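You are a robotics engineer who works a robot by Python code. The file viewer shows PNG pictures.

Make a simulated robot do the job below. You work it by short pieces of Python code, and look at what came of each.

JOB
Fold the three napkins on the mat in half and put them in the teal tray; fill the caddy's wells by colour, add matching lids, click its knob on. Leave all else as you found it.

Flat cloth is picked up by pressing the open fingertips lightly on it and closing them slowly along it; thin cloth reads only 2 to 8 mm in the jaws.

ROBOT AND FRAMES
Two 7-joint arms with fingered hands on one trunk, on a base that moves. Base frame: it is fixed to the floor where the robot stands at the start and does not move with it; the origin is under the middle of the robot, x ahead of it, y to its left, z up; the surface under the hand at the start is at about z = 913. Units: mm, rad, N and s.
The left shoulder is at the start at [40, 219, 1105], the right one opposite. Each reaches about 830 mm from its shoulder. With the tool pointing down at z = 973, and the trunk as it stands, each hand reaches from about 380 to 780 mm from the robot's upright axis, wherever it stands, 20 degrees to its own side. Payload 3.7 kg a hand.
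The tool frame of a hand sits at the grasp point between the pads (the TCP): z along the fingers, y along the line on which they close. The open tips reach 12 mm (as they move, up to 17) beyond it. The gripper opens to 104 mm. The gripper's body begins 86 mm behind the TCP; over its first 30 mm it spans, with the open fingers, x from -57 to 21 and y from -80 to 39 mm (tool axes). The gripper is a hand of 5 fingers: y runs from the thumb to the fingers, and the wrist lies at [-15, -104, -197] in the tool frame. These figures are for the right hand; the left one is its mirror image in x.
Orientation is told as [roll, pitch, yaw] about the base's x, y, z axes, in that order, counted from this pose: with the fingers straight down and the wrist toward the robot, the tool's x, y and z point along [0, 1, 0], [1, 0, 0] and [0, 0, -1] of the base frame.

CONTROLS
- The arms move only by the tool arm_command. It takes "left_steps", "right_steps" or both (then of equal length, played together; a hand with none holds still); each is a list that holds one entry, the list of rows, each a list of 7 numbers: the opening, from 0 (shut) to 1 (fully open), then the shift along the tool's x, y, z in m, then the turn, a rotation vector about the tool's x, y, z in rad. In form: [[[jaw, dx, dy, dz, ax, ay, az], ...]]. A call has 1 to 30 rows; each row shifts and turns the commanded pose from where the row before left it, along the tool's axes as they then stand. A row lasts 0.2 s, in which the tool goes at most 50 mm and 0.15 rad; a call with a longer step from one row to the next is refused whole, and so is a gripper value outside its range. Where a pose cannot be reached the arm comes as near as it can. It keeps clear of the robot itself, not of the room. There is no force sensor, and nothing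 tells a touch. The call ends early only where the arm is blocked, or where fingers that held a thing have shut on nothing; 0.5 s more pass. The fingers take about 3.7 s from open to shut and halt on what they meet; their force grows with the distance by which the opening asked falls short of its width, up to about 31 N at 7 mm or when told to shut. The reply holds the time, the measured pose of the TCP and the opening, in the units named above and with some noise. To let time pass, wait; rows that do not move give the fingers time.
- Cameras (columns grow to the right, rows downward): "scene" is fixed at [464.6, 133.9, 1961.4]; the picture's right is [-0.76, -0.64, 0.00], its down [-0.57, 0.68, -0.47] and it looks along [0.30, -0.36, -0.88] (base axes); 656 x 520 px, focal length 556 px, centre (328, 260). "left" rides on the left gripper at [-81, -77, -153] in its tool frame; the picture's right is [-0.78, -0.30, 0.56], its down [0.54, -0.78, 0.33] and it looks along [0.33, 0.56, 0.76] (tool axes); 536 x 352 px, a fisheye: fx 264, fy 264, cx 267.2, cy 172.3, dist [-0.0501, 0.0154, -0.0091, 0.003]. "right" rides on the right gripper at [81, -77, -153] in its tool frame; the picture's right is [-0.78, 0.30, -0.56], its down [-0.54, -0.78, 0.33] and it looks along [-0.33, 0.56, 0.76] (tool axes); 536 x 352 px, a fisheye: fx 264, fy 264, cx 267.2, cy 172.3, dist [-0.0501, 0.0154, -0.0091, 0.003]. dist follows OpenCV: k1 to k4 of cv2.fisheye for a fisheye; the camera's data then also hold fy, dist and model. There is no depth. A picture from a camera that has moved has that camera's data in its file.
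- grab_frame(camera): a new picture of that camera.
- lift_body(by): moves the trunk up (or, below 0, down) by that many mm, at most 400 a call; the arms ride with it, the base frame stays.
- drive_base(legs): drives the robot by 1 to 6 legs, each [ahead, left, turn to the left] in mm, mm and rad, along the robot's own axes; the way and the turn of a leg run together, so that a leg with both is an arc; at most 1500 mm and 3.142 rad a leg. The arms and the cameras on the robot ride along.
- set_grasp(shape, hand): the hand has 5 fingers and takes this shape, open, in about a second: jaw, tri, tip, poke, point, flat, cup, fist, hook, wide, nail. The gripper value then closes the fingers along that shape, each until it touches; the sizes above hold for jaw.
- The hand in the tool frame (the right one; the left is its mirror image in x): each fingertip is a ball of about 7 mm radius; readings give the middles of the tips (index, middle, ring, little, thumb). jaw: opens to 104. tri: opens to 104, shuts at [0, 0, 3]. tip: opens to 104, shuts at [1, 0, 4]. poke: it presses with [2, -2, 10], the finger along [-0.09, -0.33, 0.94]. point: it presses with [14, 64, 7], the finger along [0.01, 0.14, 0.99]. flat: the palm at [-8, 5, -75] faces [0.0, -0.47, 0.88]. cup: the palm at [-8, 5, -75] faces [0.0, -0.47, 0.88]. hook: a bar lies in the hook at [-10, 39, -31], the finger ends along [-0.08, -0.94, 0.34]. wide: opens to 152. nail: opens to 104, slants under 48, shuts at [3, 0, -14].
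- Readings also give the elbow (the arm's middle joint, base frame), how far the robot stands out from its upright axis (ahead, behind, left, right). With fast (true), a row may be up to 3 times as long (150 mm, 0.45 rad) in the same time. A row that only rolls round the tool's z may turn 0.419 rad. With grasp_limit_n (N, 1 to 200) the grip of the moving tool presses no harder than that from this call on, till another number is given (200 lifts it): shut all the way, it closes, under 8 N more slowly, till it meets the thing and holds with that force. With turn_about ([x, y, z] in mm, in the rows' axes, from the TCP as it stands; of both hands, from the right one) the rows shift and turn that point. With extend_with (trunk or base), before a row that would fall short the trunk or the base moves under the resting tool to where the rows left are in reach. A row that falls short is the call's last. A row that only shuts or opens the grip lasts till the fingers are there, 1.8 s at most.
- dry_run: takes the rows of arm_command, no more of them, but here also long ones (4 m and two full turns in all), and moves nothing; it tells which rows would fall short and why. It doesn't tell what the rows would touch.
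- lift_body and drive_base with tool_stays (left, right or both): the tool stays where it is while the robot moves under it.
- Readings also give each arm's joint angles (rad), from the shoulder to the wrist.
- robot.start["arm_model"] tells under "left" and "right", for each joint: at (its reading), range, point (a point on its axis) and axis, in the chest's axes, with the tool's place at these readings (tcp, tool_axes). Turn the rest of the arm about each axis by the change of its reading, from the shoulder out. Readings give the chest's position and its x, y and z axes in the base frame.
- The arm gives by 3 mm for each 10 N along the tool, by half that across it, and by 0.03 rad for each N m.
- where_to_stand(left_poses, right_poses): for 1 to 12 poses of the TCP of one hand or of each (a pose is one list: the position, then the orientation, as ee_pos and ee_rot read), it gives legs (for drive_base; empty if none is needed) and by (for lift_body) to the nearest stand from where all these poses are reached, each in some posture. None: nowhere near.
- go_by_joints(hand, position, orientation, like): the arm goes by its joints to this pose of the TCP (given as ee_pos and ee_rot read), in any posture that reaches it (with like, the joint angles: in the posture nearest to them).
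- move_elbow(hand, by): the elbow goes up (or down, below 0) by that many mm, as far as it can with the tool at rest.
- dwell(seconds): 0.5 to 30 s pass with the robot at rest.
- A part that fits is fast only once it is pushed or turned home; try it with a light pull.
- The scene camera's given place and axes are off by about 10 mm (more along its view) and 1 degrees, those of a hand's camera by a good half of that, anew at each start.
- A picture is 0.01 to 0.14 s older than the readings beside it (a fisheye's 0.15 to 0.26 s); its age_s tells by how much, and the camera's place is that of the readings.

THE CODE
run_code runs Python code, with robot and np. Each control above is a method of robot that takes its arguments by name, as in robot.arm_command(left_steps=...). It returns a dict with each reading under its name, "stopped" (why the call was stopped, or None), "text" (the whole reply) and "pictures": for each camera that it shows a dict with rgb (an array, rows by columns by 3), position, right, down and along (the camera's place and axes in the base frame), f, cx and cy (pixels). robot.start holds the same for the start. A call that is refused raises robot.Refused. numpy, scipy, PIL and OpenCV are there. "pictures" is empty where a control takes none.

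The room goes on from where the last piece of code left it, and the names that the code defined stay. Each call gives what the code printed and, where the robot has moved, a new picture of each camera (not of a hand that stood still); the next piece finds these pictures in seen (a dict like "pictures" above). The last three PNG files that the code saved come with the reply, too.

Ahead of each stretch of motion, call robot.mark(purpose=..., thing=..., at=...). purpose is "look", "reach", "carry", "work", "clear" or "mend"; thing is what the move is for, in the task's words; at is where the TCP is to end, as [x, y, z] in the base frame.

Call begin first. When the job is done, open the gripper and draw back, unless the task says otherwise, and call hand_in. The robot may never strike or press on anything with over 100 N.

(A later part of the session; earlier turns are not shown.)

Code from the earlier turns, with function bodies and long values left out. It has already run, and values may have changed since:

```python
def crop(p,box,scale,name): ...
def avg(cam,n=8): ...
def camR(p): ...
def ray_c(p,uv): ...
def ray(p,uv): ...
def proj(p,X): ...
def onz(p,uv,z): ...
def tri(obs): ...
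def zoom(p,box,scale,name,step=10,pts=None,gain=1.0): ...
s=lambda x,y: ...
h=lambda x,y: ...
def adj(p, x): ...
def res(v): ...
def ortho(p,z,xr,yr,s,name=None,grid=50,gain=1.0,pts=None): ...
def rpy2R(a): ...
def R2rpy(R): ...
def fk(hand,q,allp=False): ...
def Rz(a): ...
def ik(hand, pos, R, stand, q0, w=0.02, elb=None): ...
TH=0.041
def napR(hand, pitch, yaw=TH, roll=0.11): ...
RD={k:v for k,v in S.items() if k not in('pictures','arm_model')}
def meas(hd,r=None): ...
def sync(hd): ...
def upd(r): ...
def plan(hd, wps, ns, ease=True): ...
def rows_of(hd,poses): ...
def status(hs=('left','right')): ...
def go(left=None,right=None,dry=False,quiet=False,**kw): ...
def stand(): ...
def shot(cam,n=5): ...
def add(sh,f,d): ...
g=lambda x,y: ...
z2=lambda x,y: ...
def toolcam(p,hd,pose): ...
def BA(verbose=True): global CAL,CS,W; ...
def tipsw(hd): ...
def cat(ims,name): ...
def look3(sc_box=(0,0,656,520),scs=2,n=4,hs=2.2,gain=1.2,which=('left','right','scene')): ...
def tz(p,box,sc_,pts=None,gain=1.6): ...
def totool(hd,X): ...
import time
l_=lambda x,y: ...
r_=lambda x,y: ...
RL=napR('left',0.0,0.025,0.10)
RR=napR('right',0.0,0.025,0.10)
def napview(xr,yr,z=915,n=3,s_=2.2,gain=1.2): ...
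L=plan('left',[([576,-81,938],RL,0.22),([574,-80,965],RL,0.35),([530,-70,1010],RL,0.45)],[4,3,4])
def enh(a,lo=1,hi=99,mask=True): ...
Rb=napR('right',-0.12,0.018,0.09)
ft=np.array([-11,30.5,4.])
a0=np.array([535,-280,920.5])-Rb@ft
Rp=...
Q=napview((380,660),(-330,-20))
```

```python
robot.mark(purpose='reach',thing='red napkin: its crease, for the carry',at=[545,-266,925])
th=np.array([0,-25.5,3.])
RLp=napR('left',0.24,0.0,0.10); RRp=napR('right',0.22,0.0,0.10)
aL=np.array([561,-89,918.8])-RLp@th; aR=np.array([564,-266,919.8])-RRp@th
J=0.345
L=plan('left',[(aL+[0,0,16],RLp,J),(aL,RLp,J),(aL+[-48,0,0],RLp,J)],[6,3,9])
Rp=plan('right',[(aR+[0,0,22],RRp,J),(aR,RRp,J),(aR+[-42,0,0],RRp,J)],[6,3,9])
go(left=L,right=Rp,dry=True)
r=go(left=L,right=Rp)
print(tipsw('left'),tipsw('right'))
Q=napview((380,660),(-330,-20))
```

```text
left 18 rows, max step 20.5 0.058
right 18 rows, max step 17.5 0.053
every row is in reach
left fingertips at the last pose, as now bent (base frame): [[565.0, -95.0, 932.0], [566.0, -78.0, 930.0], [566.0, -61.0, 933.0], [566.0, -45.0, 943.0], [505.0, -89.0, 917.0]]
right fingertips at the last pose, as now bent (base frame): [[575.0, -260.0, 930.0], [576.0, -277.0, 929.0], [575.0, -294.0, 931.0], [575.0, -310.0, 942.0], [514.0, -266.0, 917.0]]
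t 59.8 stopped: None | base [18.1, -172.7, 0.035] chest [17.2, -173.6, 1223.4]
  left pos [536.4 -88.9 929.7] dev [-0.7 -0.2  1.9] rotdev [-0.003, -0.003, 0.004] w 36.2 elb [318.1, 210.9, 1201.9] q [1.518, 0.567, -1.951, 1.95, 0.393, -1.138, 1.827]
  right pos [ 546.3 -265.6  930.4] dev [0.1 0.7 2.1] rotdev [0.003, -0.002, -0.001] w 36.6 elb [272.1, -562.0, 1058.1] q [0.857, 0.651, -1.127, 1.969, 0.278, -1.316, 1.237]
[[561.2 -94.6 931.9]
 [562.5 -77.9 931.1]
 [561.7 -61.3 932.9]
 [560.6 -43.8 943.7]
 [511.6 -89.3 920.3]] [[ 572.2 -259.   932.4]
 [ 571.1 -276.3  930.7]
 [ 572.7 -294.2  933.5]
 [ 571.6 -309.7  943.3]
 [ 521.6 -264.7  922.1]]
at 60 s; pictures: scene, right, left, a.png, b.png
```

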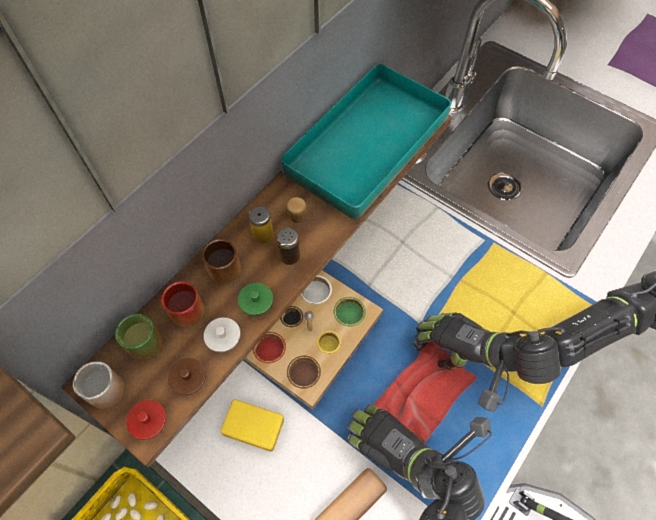

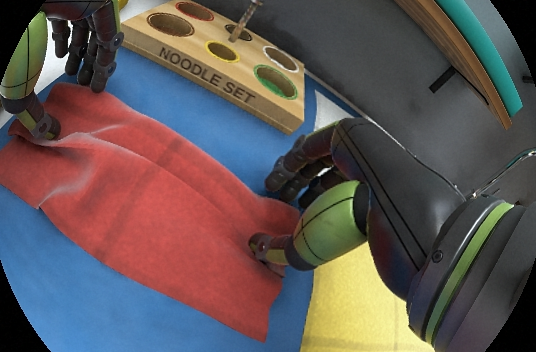

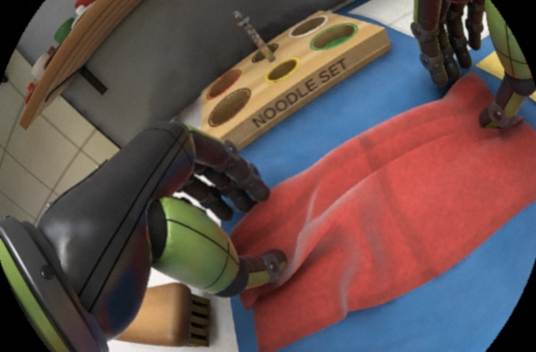

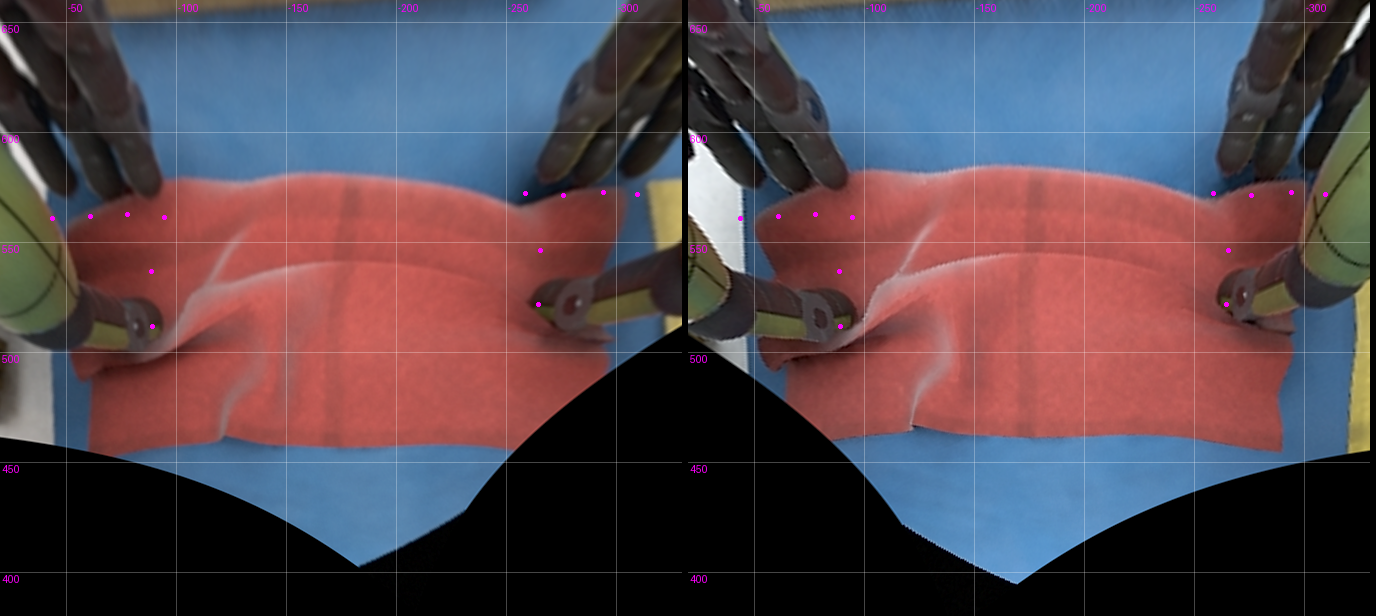

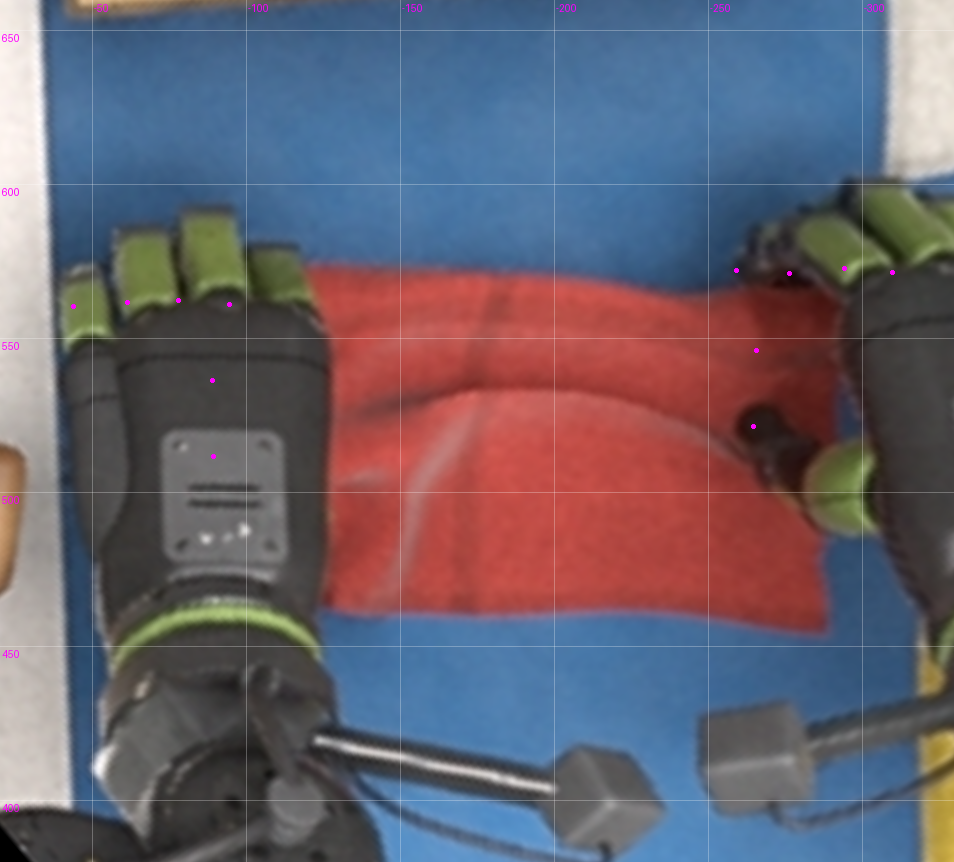

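```python
Q={c:shot(c,12) for c in('left','right')}
pts=list(tipsw('left'))+list(tipsw('right'))+[meas('left')[0],meas('right')[0]]
ims=[]
for c in('left','right'):
    q=dict(Q[c]); q['rgb']=enh(Q[c]['rgb'],3,99); ims.append(ortho(q,917,(470,600),(-320,-30),4.6,'im',pts=pts,grid=20))
ims[0].save('a.png'); ims[1].save('b.png')
```

```text
at 60 s; pictures: a.png, b.png
```

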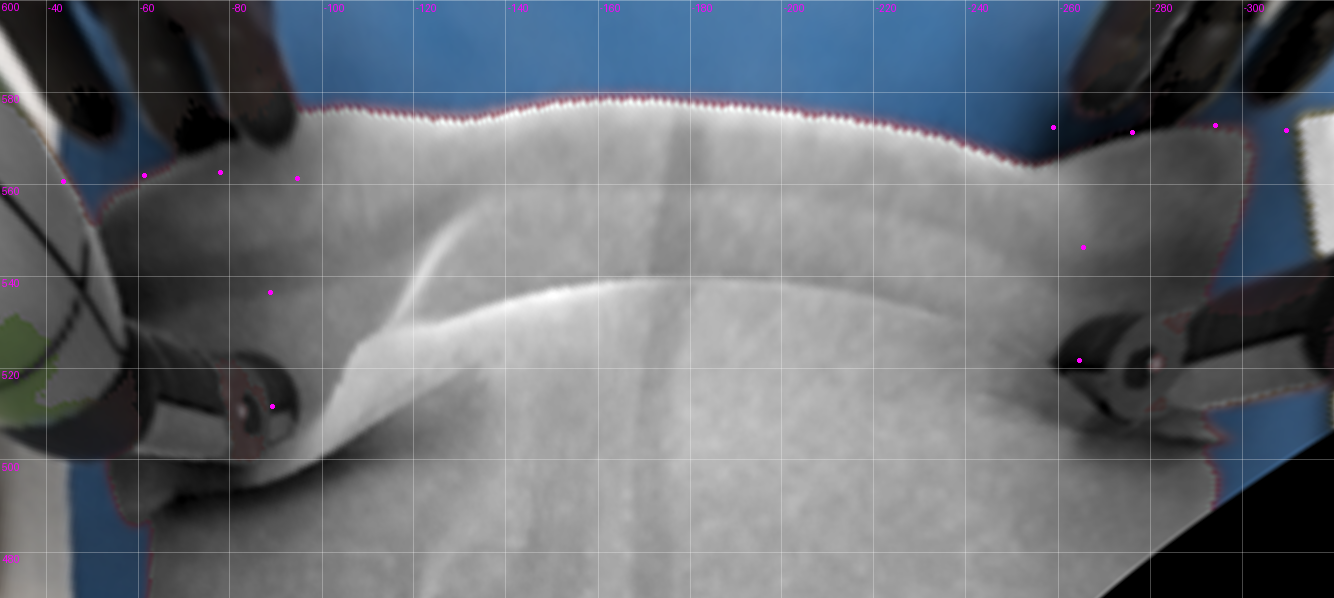

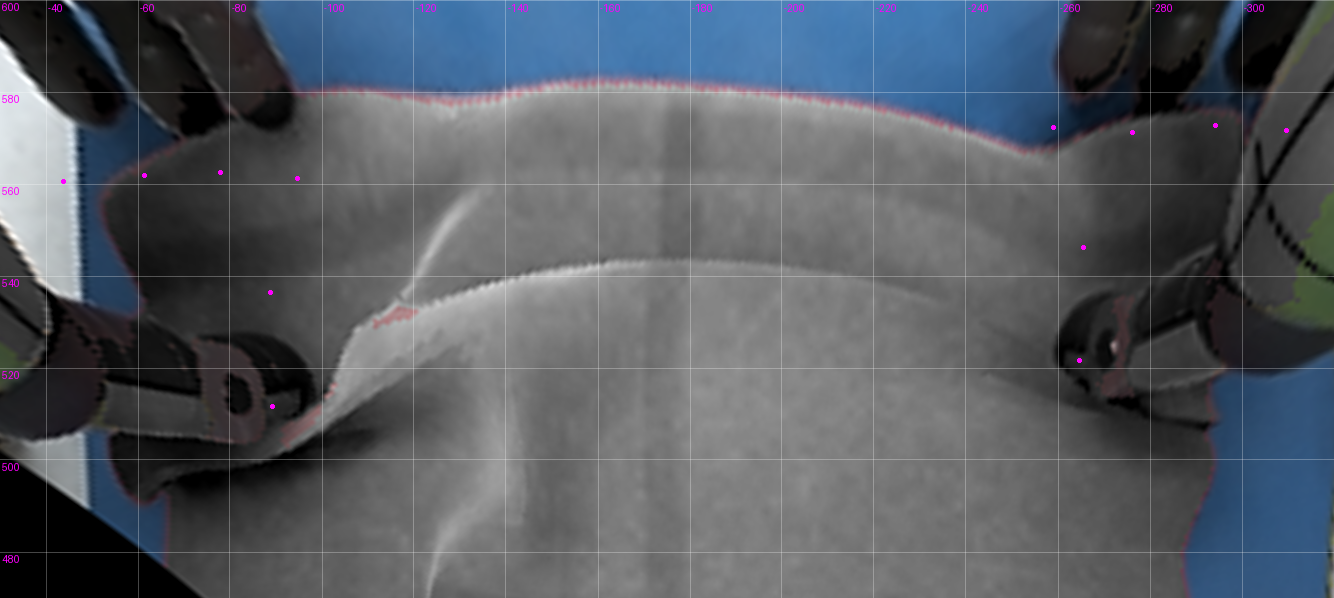

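```python
robot.mark(purpose='work',thing='red napkin: pinch the crease',at=[547,-266,924])
RL=napR('left',0.0,0.0,0.10); RR=napR('right',0.01,0.0,0.10)
L=plan('left',[([538.5,-89,921],RL,J)],[4]); Rp=plan('right',[([547.5,-266,922],RR,J)],[4])
L+= [L[-1]]+[(L[-1][0],RL,0.0)]*2; Rp+=[Rp[-1]]+[(Rp[-1][0],RR,0.0)]*2
r=go(left=L,right=Rp,grasp_limit_n=14)
print(RD['left_fingertips'],RD['right_fingertips'])
P7=look3((330,280,560,480),4,which=('left','right'))
```

```text
t 63.8 stopped: None | base [18.0, -172.8, 0.035] chest [16.1, -173.8, 1221.2]
  left pos [537.2 -89.6 923.5] dev [-1.3 -0.6  2.5] rotdev [-0.001, -0.002, -0.0] w 0.0 elb [325.9, 199.0, 1223.0] q [1.604, 0.525, -1.951, 1.805, 0.81, -1.014, 1.607]
  right pos [ 546.5 -265.7  925.8] dev [-1.   0.3  3.8] rotdev [0.006, -0.007, -0.002] w 0.0 elb [289.8, -550.1, 1068.0] q [0.932, 0.606, -1.084, 1.85, 0.545, -1.386, 1.127]
[[-2.8, 3.2, 4.0], [11.2, 5.7, 4.5], [28.0, 0.3, -0.5], [42.9, 2.6, -12.4], [5.2, -1.8, 2.1]] [[5.4, -0.5, 3.2], [-11.3, 3.0, 3.7], [-27.6, 0.4, 0.1], [-43.0, 2.0, -11.2], [-0.4, -14.4, 3.1]]
at 64 s; pictures: scene, right, left, a.png, b.png
```

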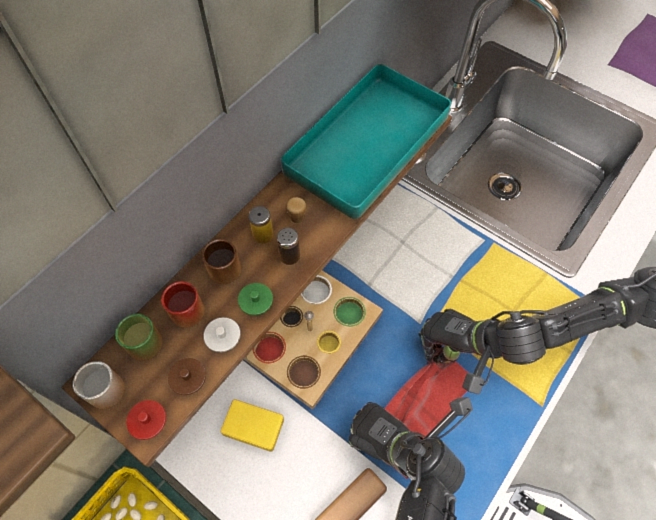

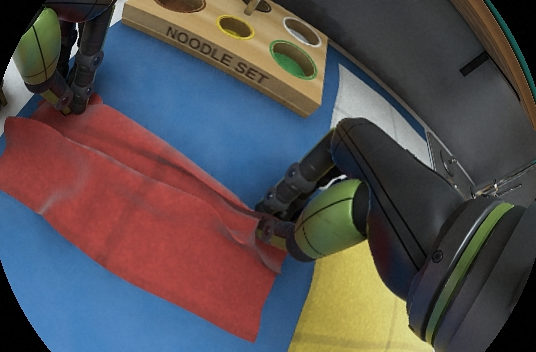

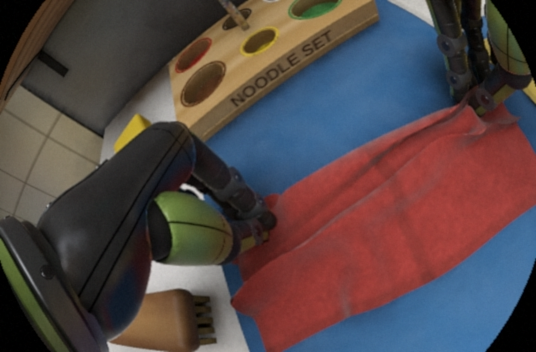

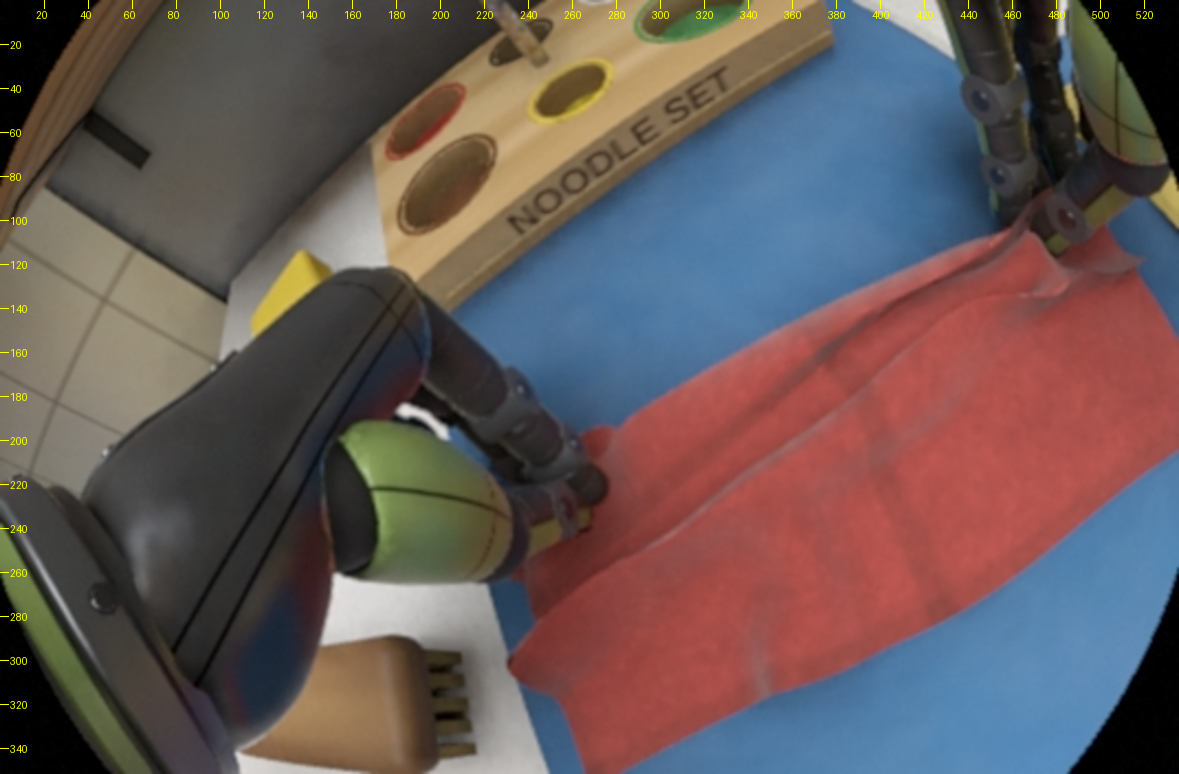

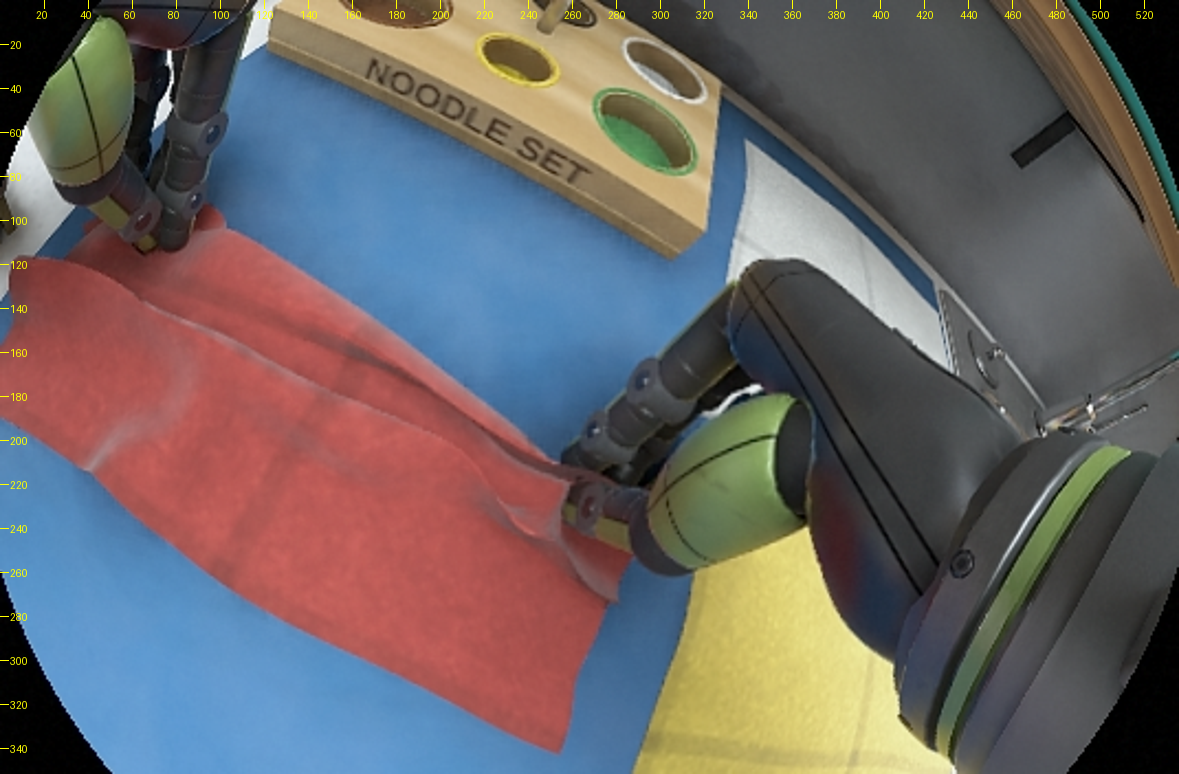

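```python
Q={c:shot(c,12) for c in('left','right')}
cat([tz(Q['right'],(0,70,120,170),6),tz(Q['left'],(205,180,325,320),5.5)],'a.png')
cat([tz(Q['left'],(420,60,536,160),6),tz(Q['right'],(200,180,320,290),6)],'b.png')
pts=list(tipsw('left'))+list(tipsw('right'))
cat([ortho(Q[c],917,(430,600),(-320,-30),2.4,'im',pts=pts,grid=20,gain=1.2) for c in('left','right')],'c.png')
```

```text
at 64 s; pictures: t.png, b.png, c.png
```

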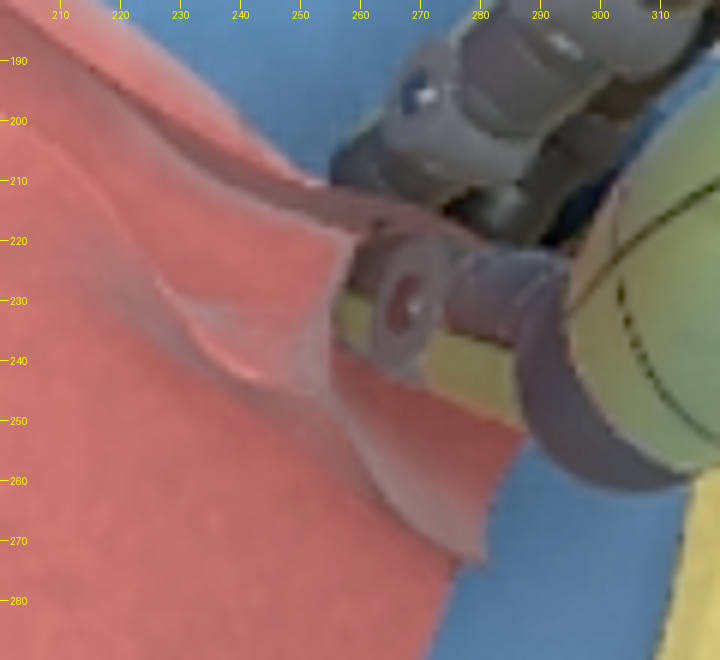

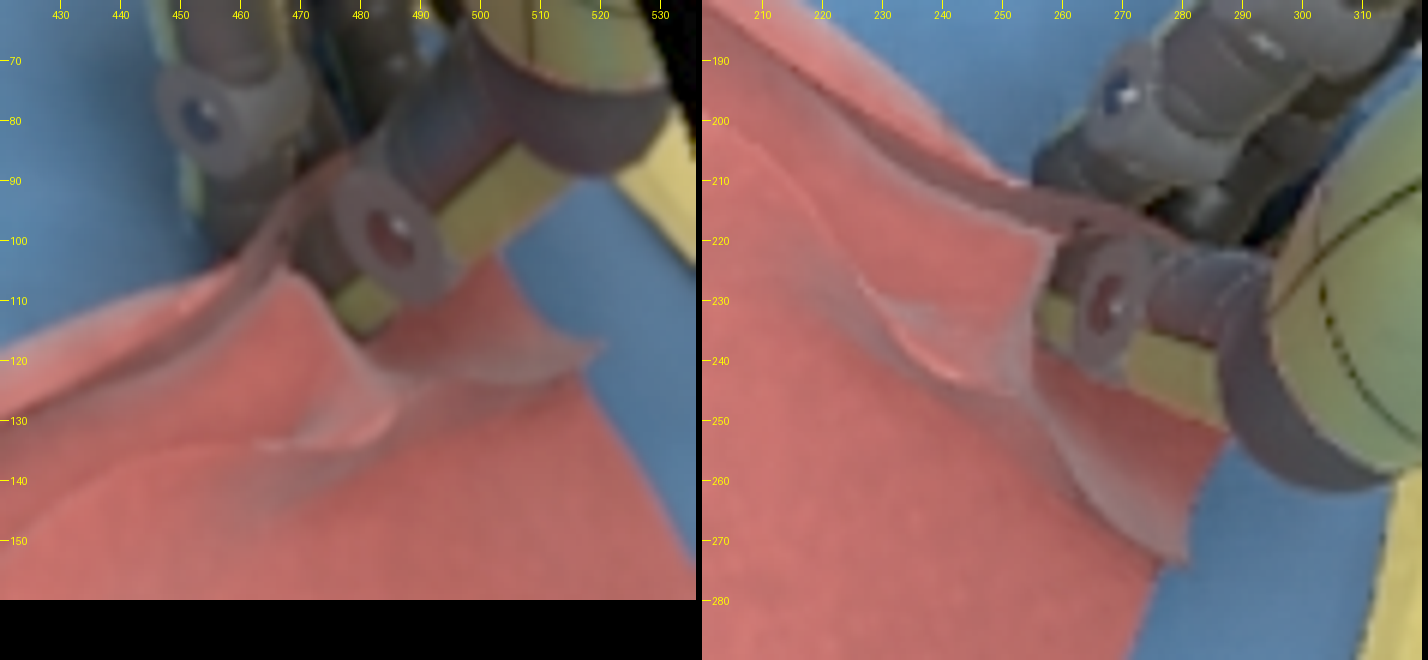

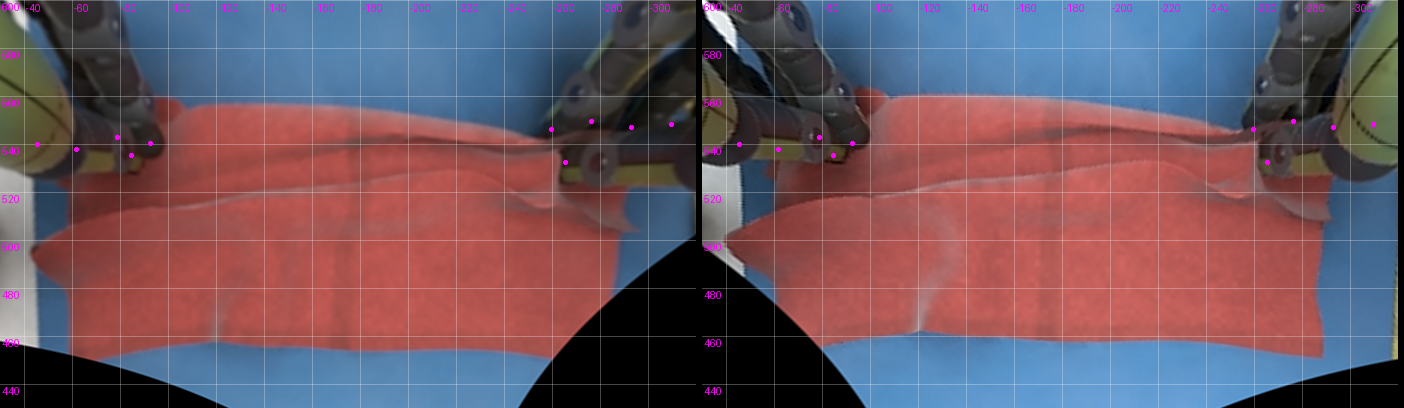

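```python
robot.mark(purpose='mend',thing='red napkin: left pinch',at=[540,-89,923])
Rb=napR('left',-0.18,0.0,0.10); RL=napR('left',0.11,0.0,0.10)
def at_tip(w,R,t): return np.array(w,float)-R@np.array(t,float)
a1=at_tip([553,-78,916.3],Rb,[11,15,4]); a2=at_tip([565,-78,916.5],Rb,[11,25,4]); a3=at_tip([516,-89,917.3],RL,[0,-25.5,3])
print(a1,a2,a3,a3+RL@np.array([11,25,4]))
L=plan('left',[(a1,Rb,0.16),(a2,Rb,J),(None,None,J),(a3,RL,J)],[3,4,1,4])
r=go(left=L)
if r['stopped']: sync('left'); sync('right')
print(tipsw('left'),RD['right_fingertips'])
Q={c:shot(c,8) for c in('left','right')}
pts=list(tipsw('left'))+list(tipsw('right'))+[meas('left')[0],meas('right')[0]]
ims=[]
for c in('left','right'):
    q=dict(Q[c]); q['rgb']=enh(Q[c]['rgb'],3,99); ims.append(ortho(q,917,(450,600),(-320,-30),4.6,'im',pts=pts,grid=20))
ims[0].save('a.png'); ims[1].save('b.png')
```

```text
[539.2 -88.5 924. ] [541.3 -88.5 926. ] [541.  -88.7 923.1] [566.4 -78.2 920.8]
t 66.9 stopped: None | base [18.1, -172.7, 0.035] chest [16.0, -173.9, 1223.2]
  left pos [539.9 -89.3 925.5] dev [-1.1 -0.6  2.4] rotdev [-0.003, 0.0, -0.0] w 35.8 elb [323.0, 203.9, 1216.8] q [1.573, 0.543, -1.958, 1.862, 0.621, -1.045, 1.717]
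[[564.7 -94.7 924.9]
 [565.  -78.4 923.1]
 [564.5 -61.7 925.2]
 [566.5 -44.5 935.7]
 [516.4 -89.4 919.6]] [[7.1, 1.1, 2.3], [-9.4, 1.4, 4.9], [-27.6, 0.4, 0.1], [-43.0, 2.0, -11.2], [-0.2, -12.8, 3.1]]
at 67 s; pictures: scene, left, a.png, b.png
```

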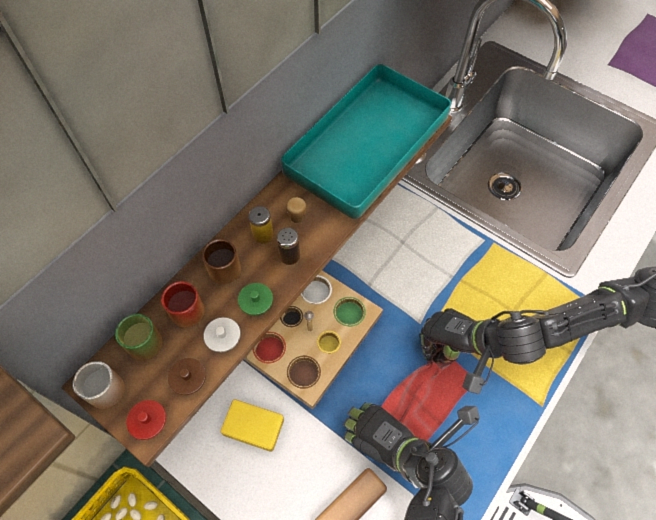

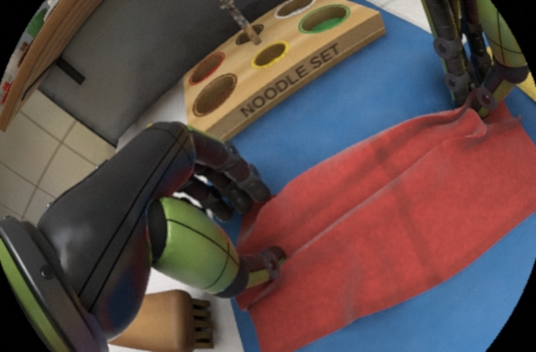

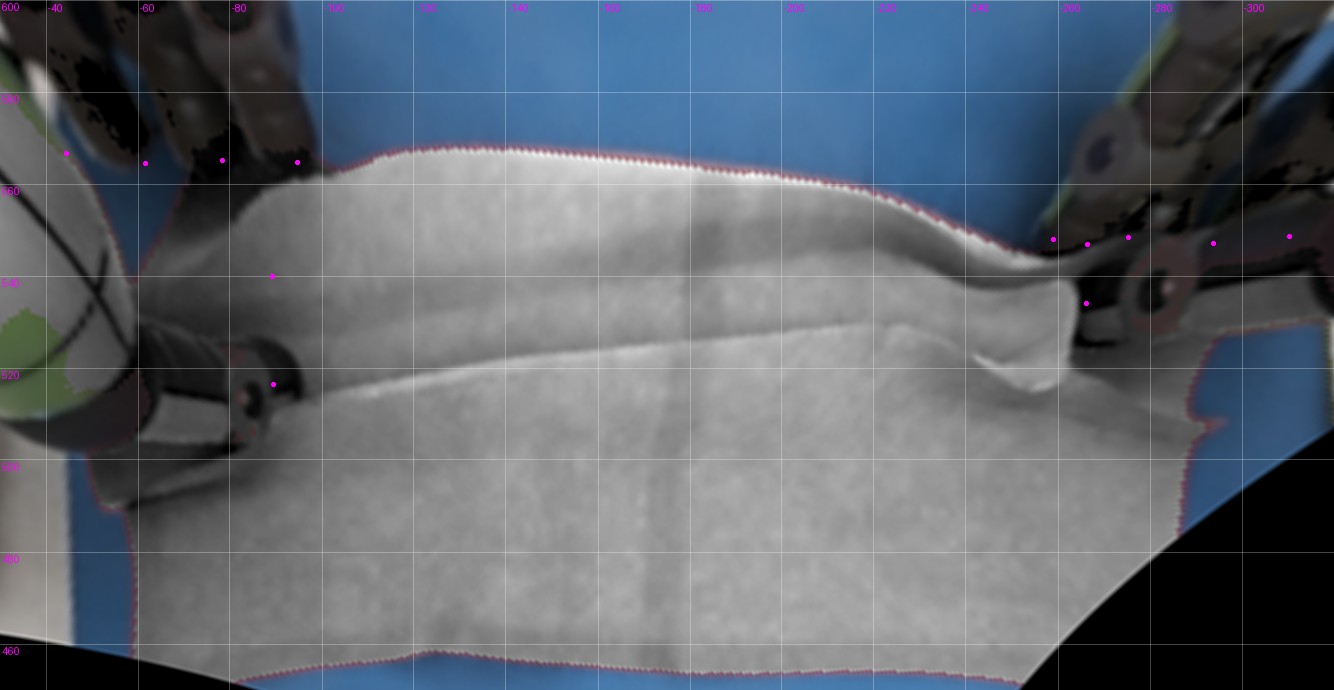

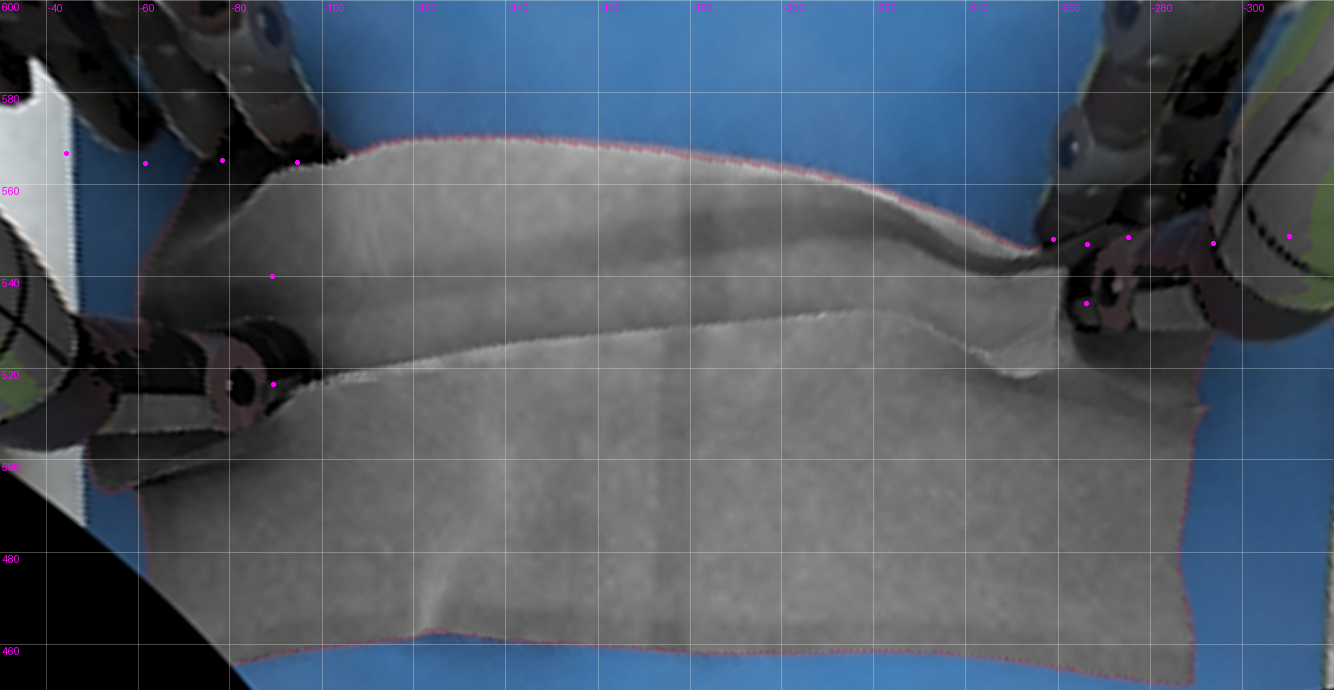

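```python
robot.mark(purpose='work',thing='red napkin: pinch the crease',at=[541,-89,924])
RL=napR('left',0.09,0.0,0.10)
L=[(np.array([541,-89,921.8]),RL,J),(np.array([541,-89,921.8]),RL,0.0),(np.array([541,-89,921.8]),RL,0.0)]
r=go(left=L,grasp_limit_n=14)
print(RD['left_fingertips'],RD['right_fingertips'])
Q={c:shot(c,10) for c in('left','right')}
ia=[tz(Q['right'],(0,70,120,170),6),tz(Q['left'],(205,180,325,320),5.5)]
pts=list(tipsw('left'))+list(tipsw('right'))
cat(ia,'a.png')
cat([ortho(Q[c],917,(430,600),(-320,-30),2.4,'im',pts=pts,grid=20,gain=1.2) for c in('left','right')],'c.png')
```

```text
t 69.4 stopped: None | base [18.1, -172.8, 0.035] chest [15.7, -174.2, 1223.1]
  left pos [539.2 -90.4 923.8] dev [-1.8 -1.4  2. ] rotdev [-0.003, -0.001, -0.0] w 0.0 elb [324.1, 202.9, 1217.0] q [1.574, 0.538, -1.957, 1.85, 0.649, -1.038, 1.702]
[[-3.8, 5.7, 4.7], [10.8, 3.6, 3.9], [28.3, -0.5, -0.2], [41.9, 1.4, -11.7], [0.8, -6.9, 3.0]] [[7.1, 1.1, 2.3], [-9.4, 1.4, 4.9], [-27.6, 0.4, 0.1], [-43.0, 2.0, -11.2], [-0.2, -12.8, 3.1]]
at 69 s; pictures: scene, left, t.png, a.png, c.png
```

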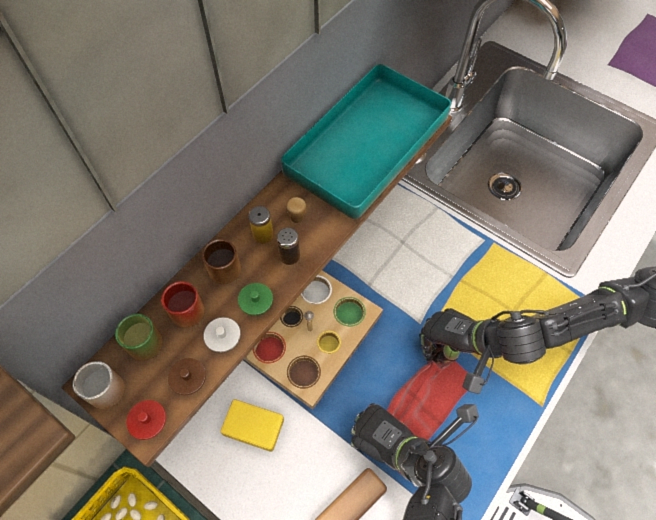

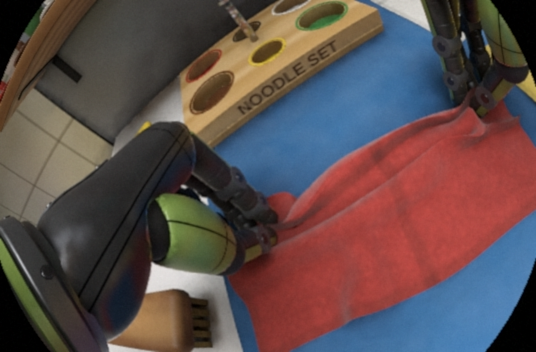

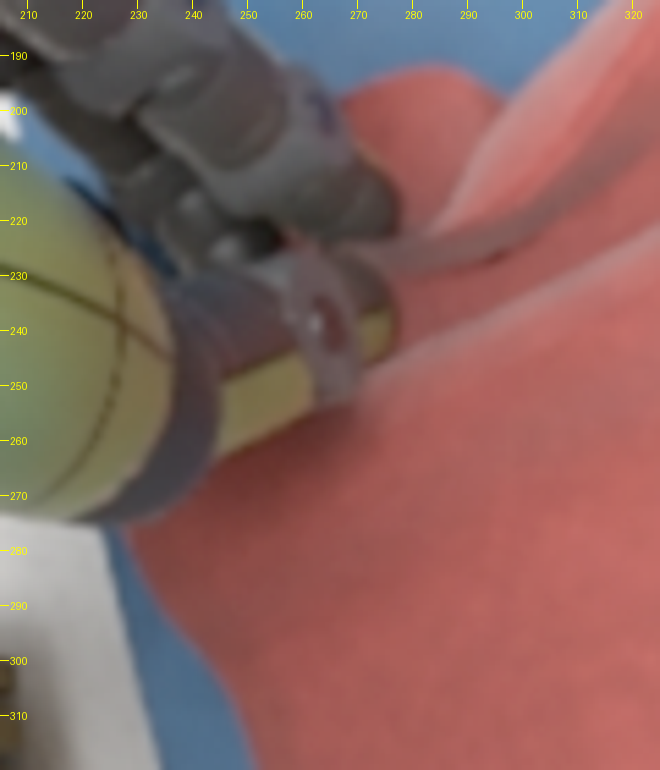

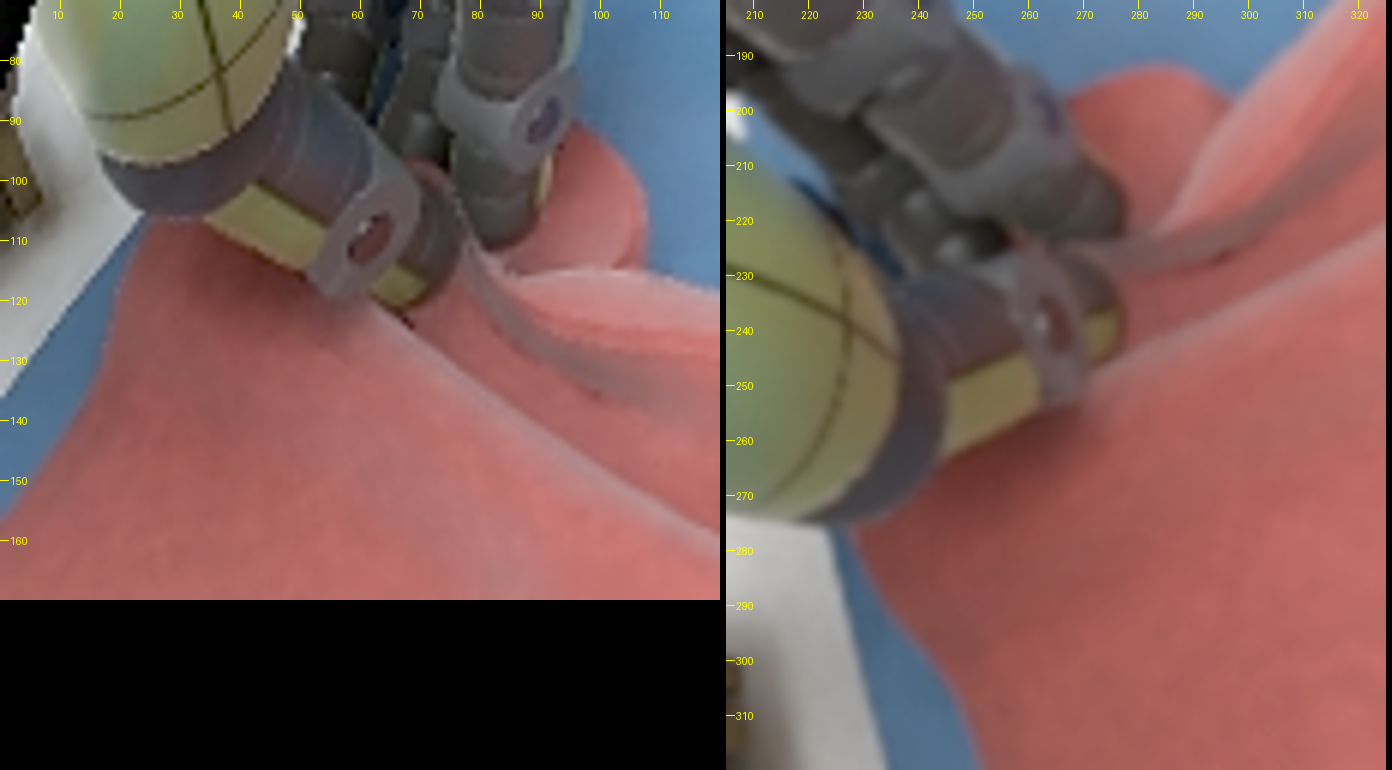

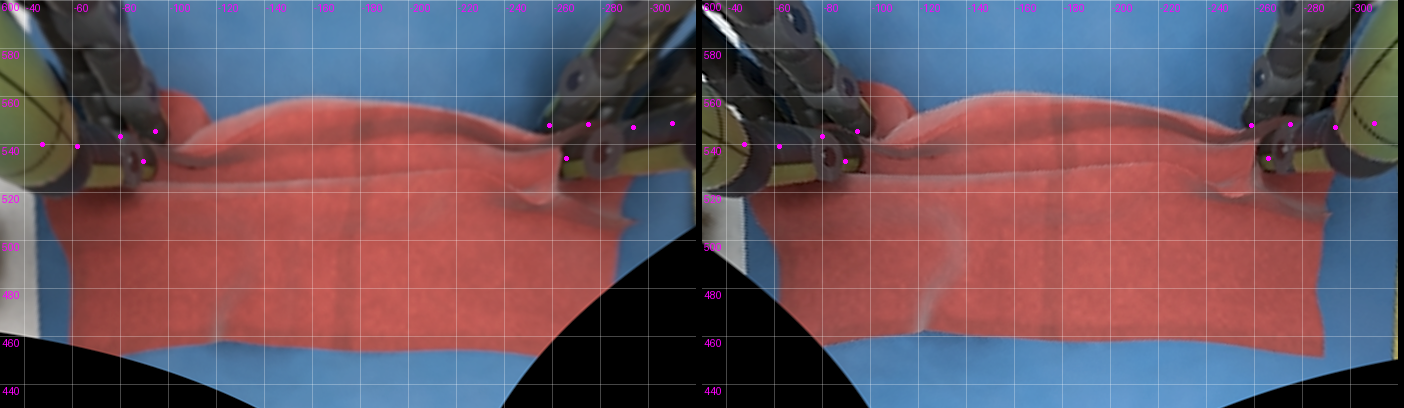

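```python
robot.mark(purpose='carry',thing='red napkin to the teal tray',at=[815,-515,1205])
RL=napR('left',0.25,TH,0.10); RR=napR('right',0.25,TH,0.10)
L=plan('left',[([540,-89,950],None,0),([542,-87,1085],RL,0)],[3,7]); Rp=plan('right',[([546,-266,950],None,0),([549,-269,1085],RR,0)],[3,7])
r=go(left=L,right=Rp)
print(RD['left_fingertips'],RD['right_fingertips'])
time.sleep(0.7)
P8={c:shot(c,2) for c in('left','right','scene')}
zoom(P8['left'],(220,50,536,330),4.2,'a.png',gain=1.4,step=20)
zoom(P8['right'],(20,50,336,330),4.2,'b.png',gain=1.4,step=20)
zoom(P8['scene'],(340,290,520,470),6,'c.png',step=20)
```

```text
t 71.9 stopped: None | base [18.0, -172.7, 0.035] chest [17.3, -173.8, 1223.3]
  left pos [ 540.2  -87.4 1085.7] dev [-1.8 -0.4  0.7] rotdev [-0.003, 0.002, -0.004] w 0.0 elb [303.0, 219.0, 1299.0] q [1.868, 0.602, -1.824, 2.032, 0.834, -1.234, 1.662]
  right pos [ 547.6 -269.3 1083.3] dev [-1.4 -0.3 -1.7] rotdev [-0.001, -0.001, -0.004] w 0.0 elb [309.8, -562.2, 1125.1] q [1.143, 0.651, -0.97, 2.075, 0.6, -1.564, 1.114]
[[-4.2, 3.8, 4.1], [10.8, 3.6, 3.9], [28.3, -0.5, -0.2], [41.9, 1.4, -11.7], [0.8, -6.9, 3.0]] [[6.3, 1.6, 3.9], [-10.4, 0.8, 4.1], [-27.6, 0.4, 0.1], [-43.0, 2.0, -11.2], [-0.3, -11.5, 3.4]]
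at 73 s; pictures: scene, right, left, a.png, b.png, c.png
```

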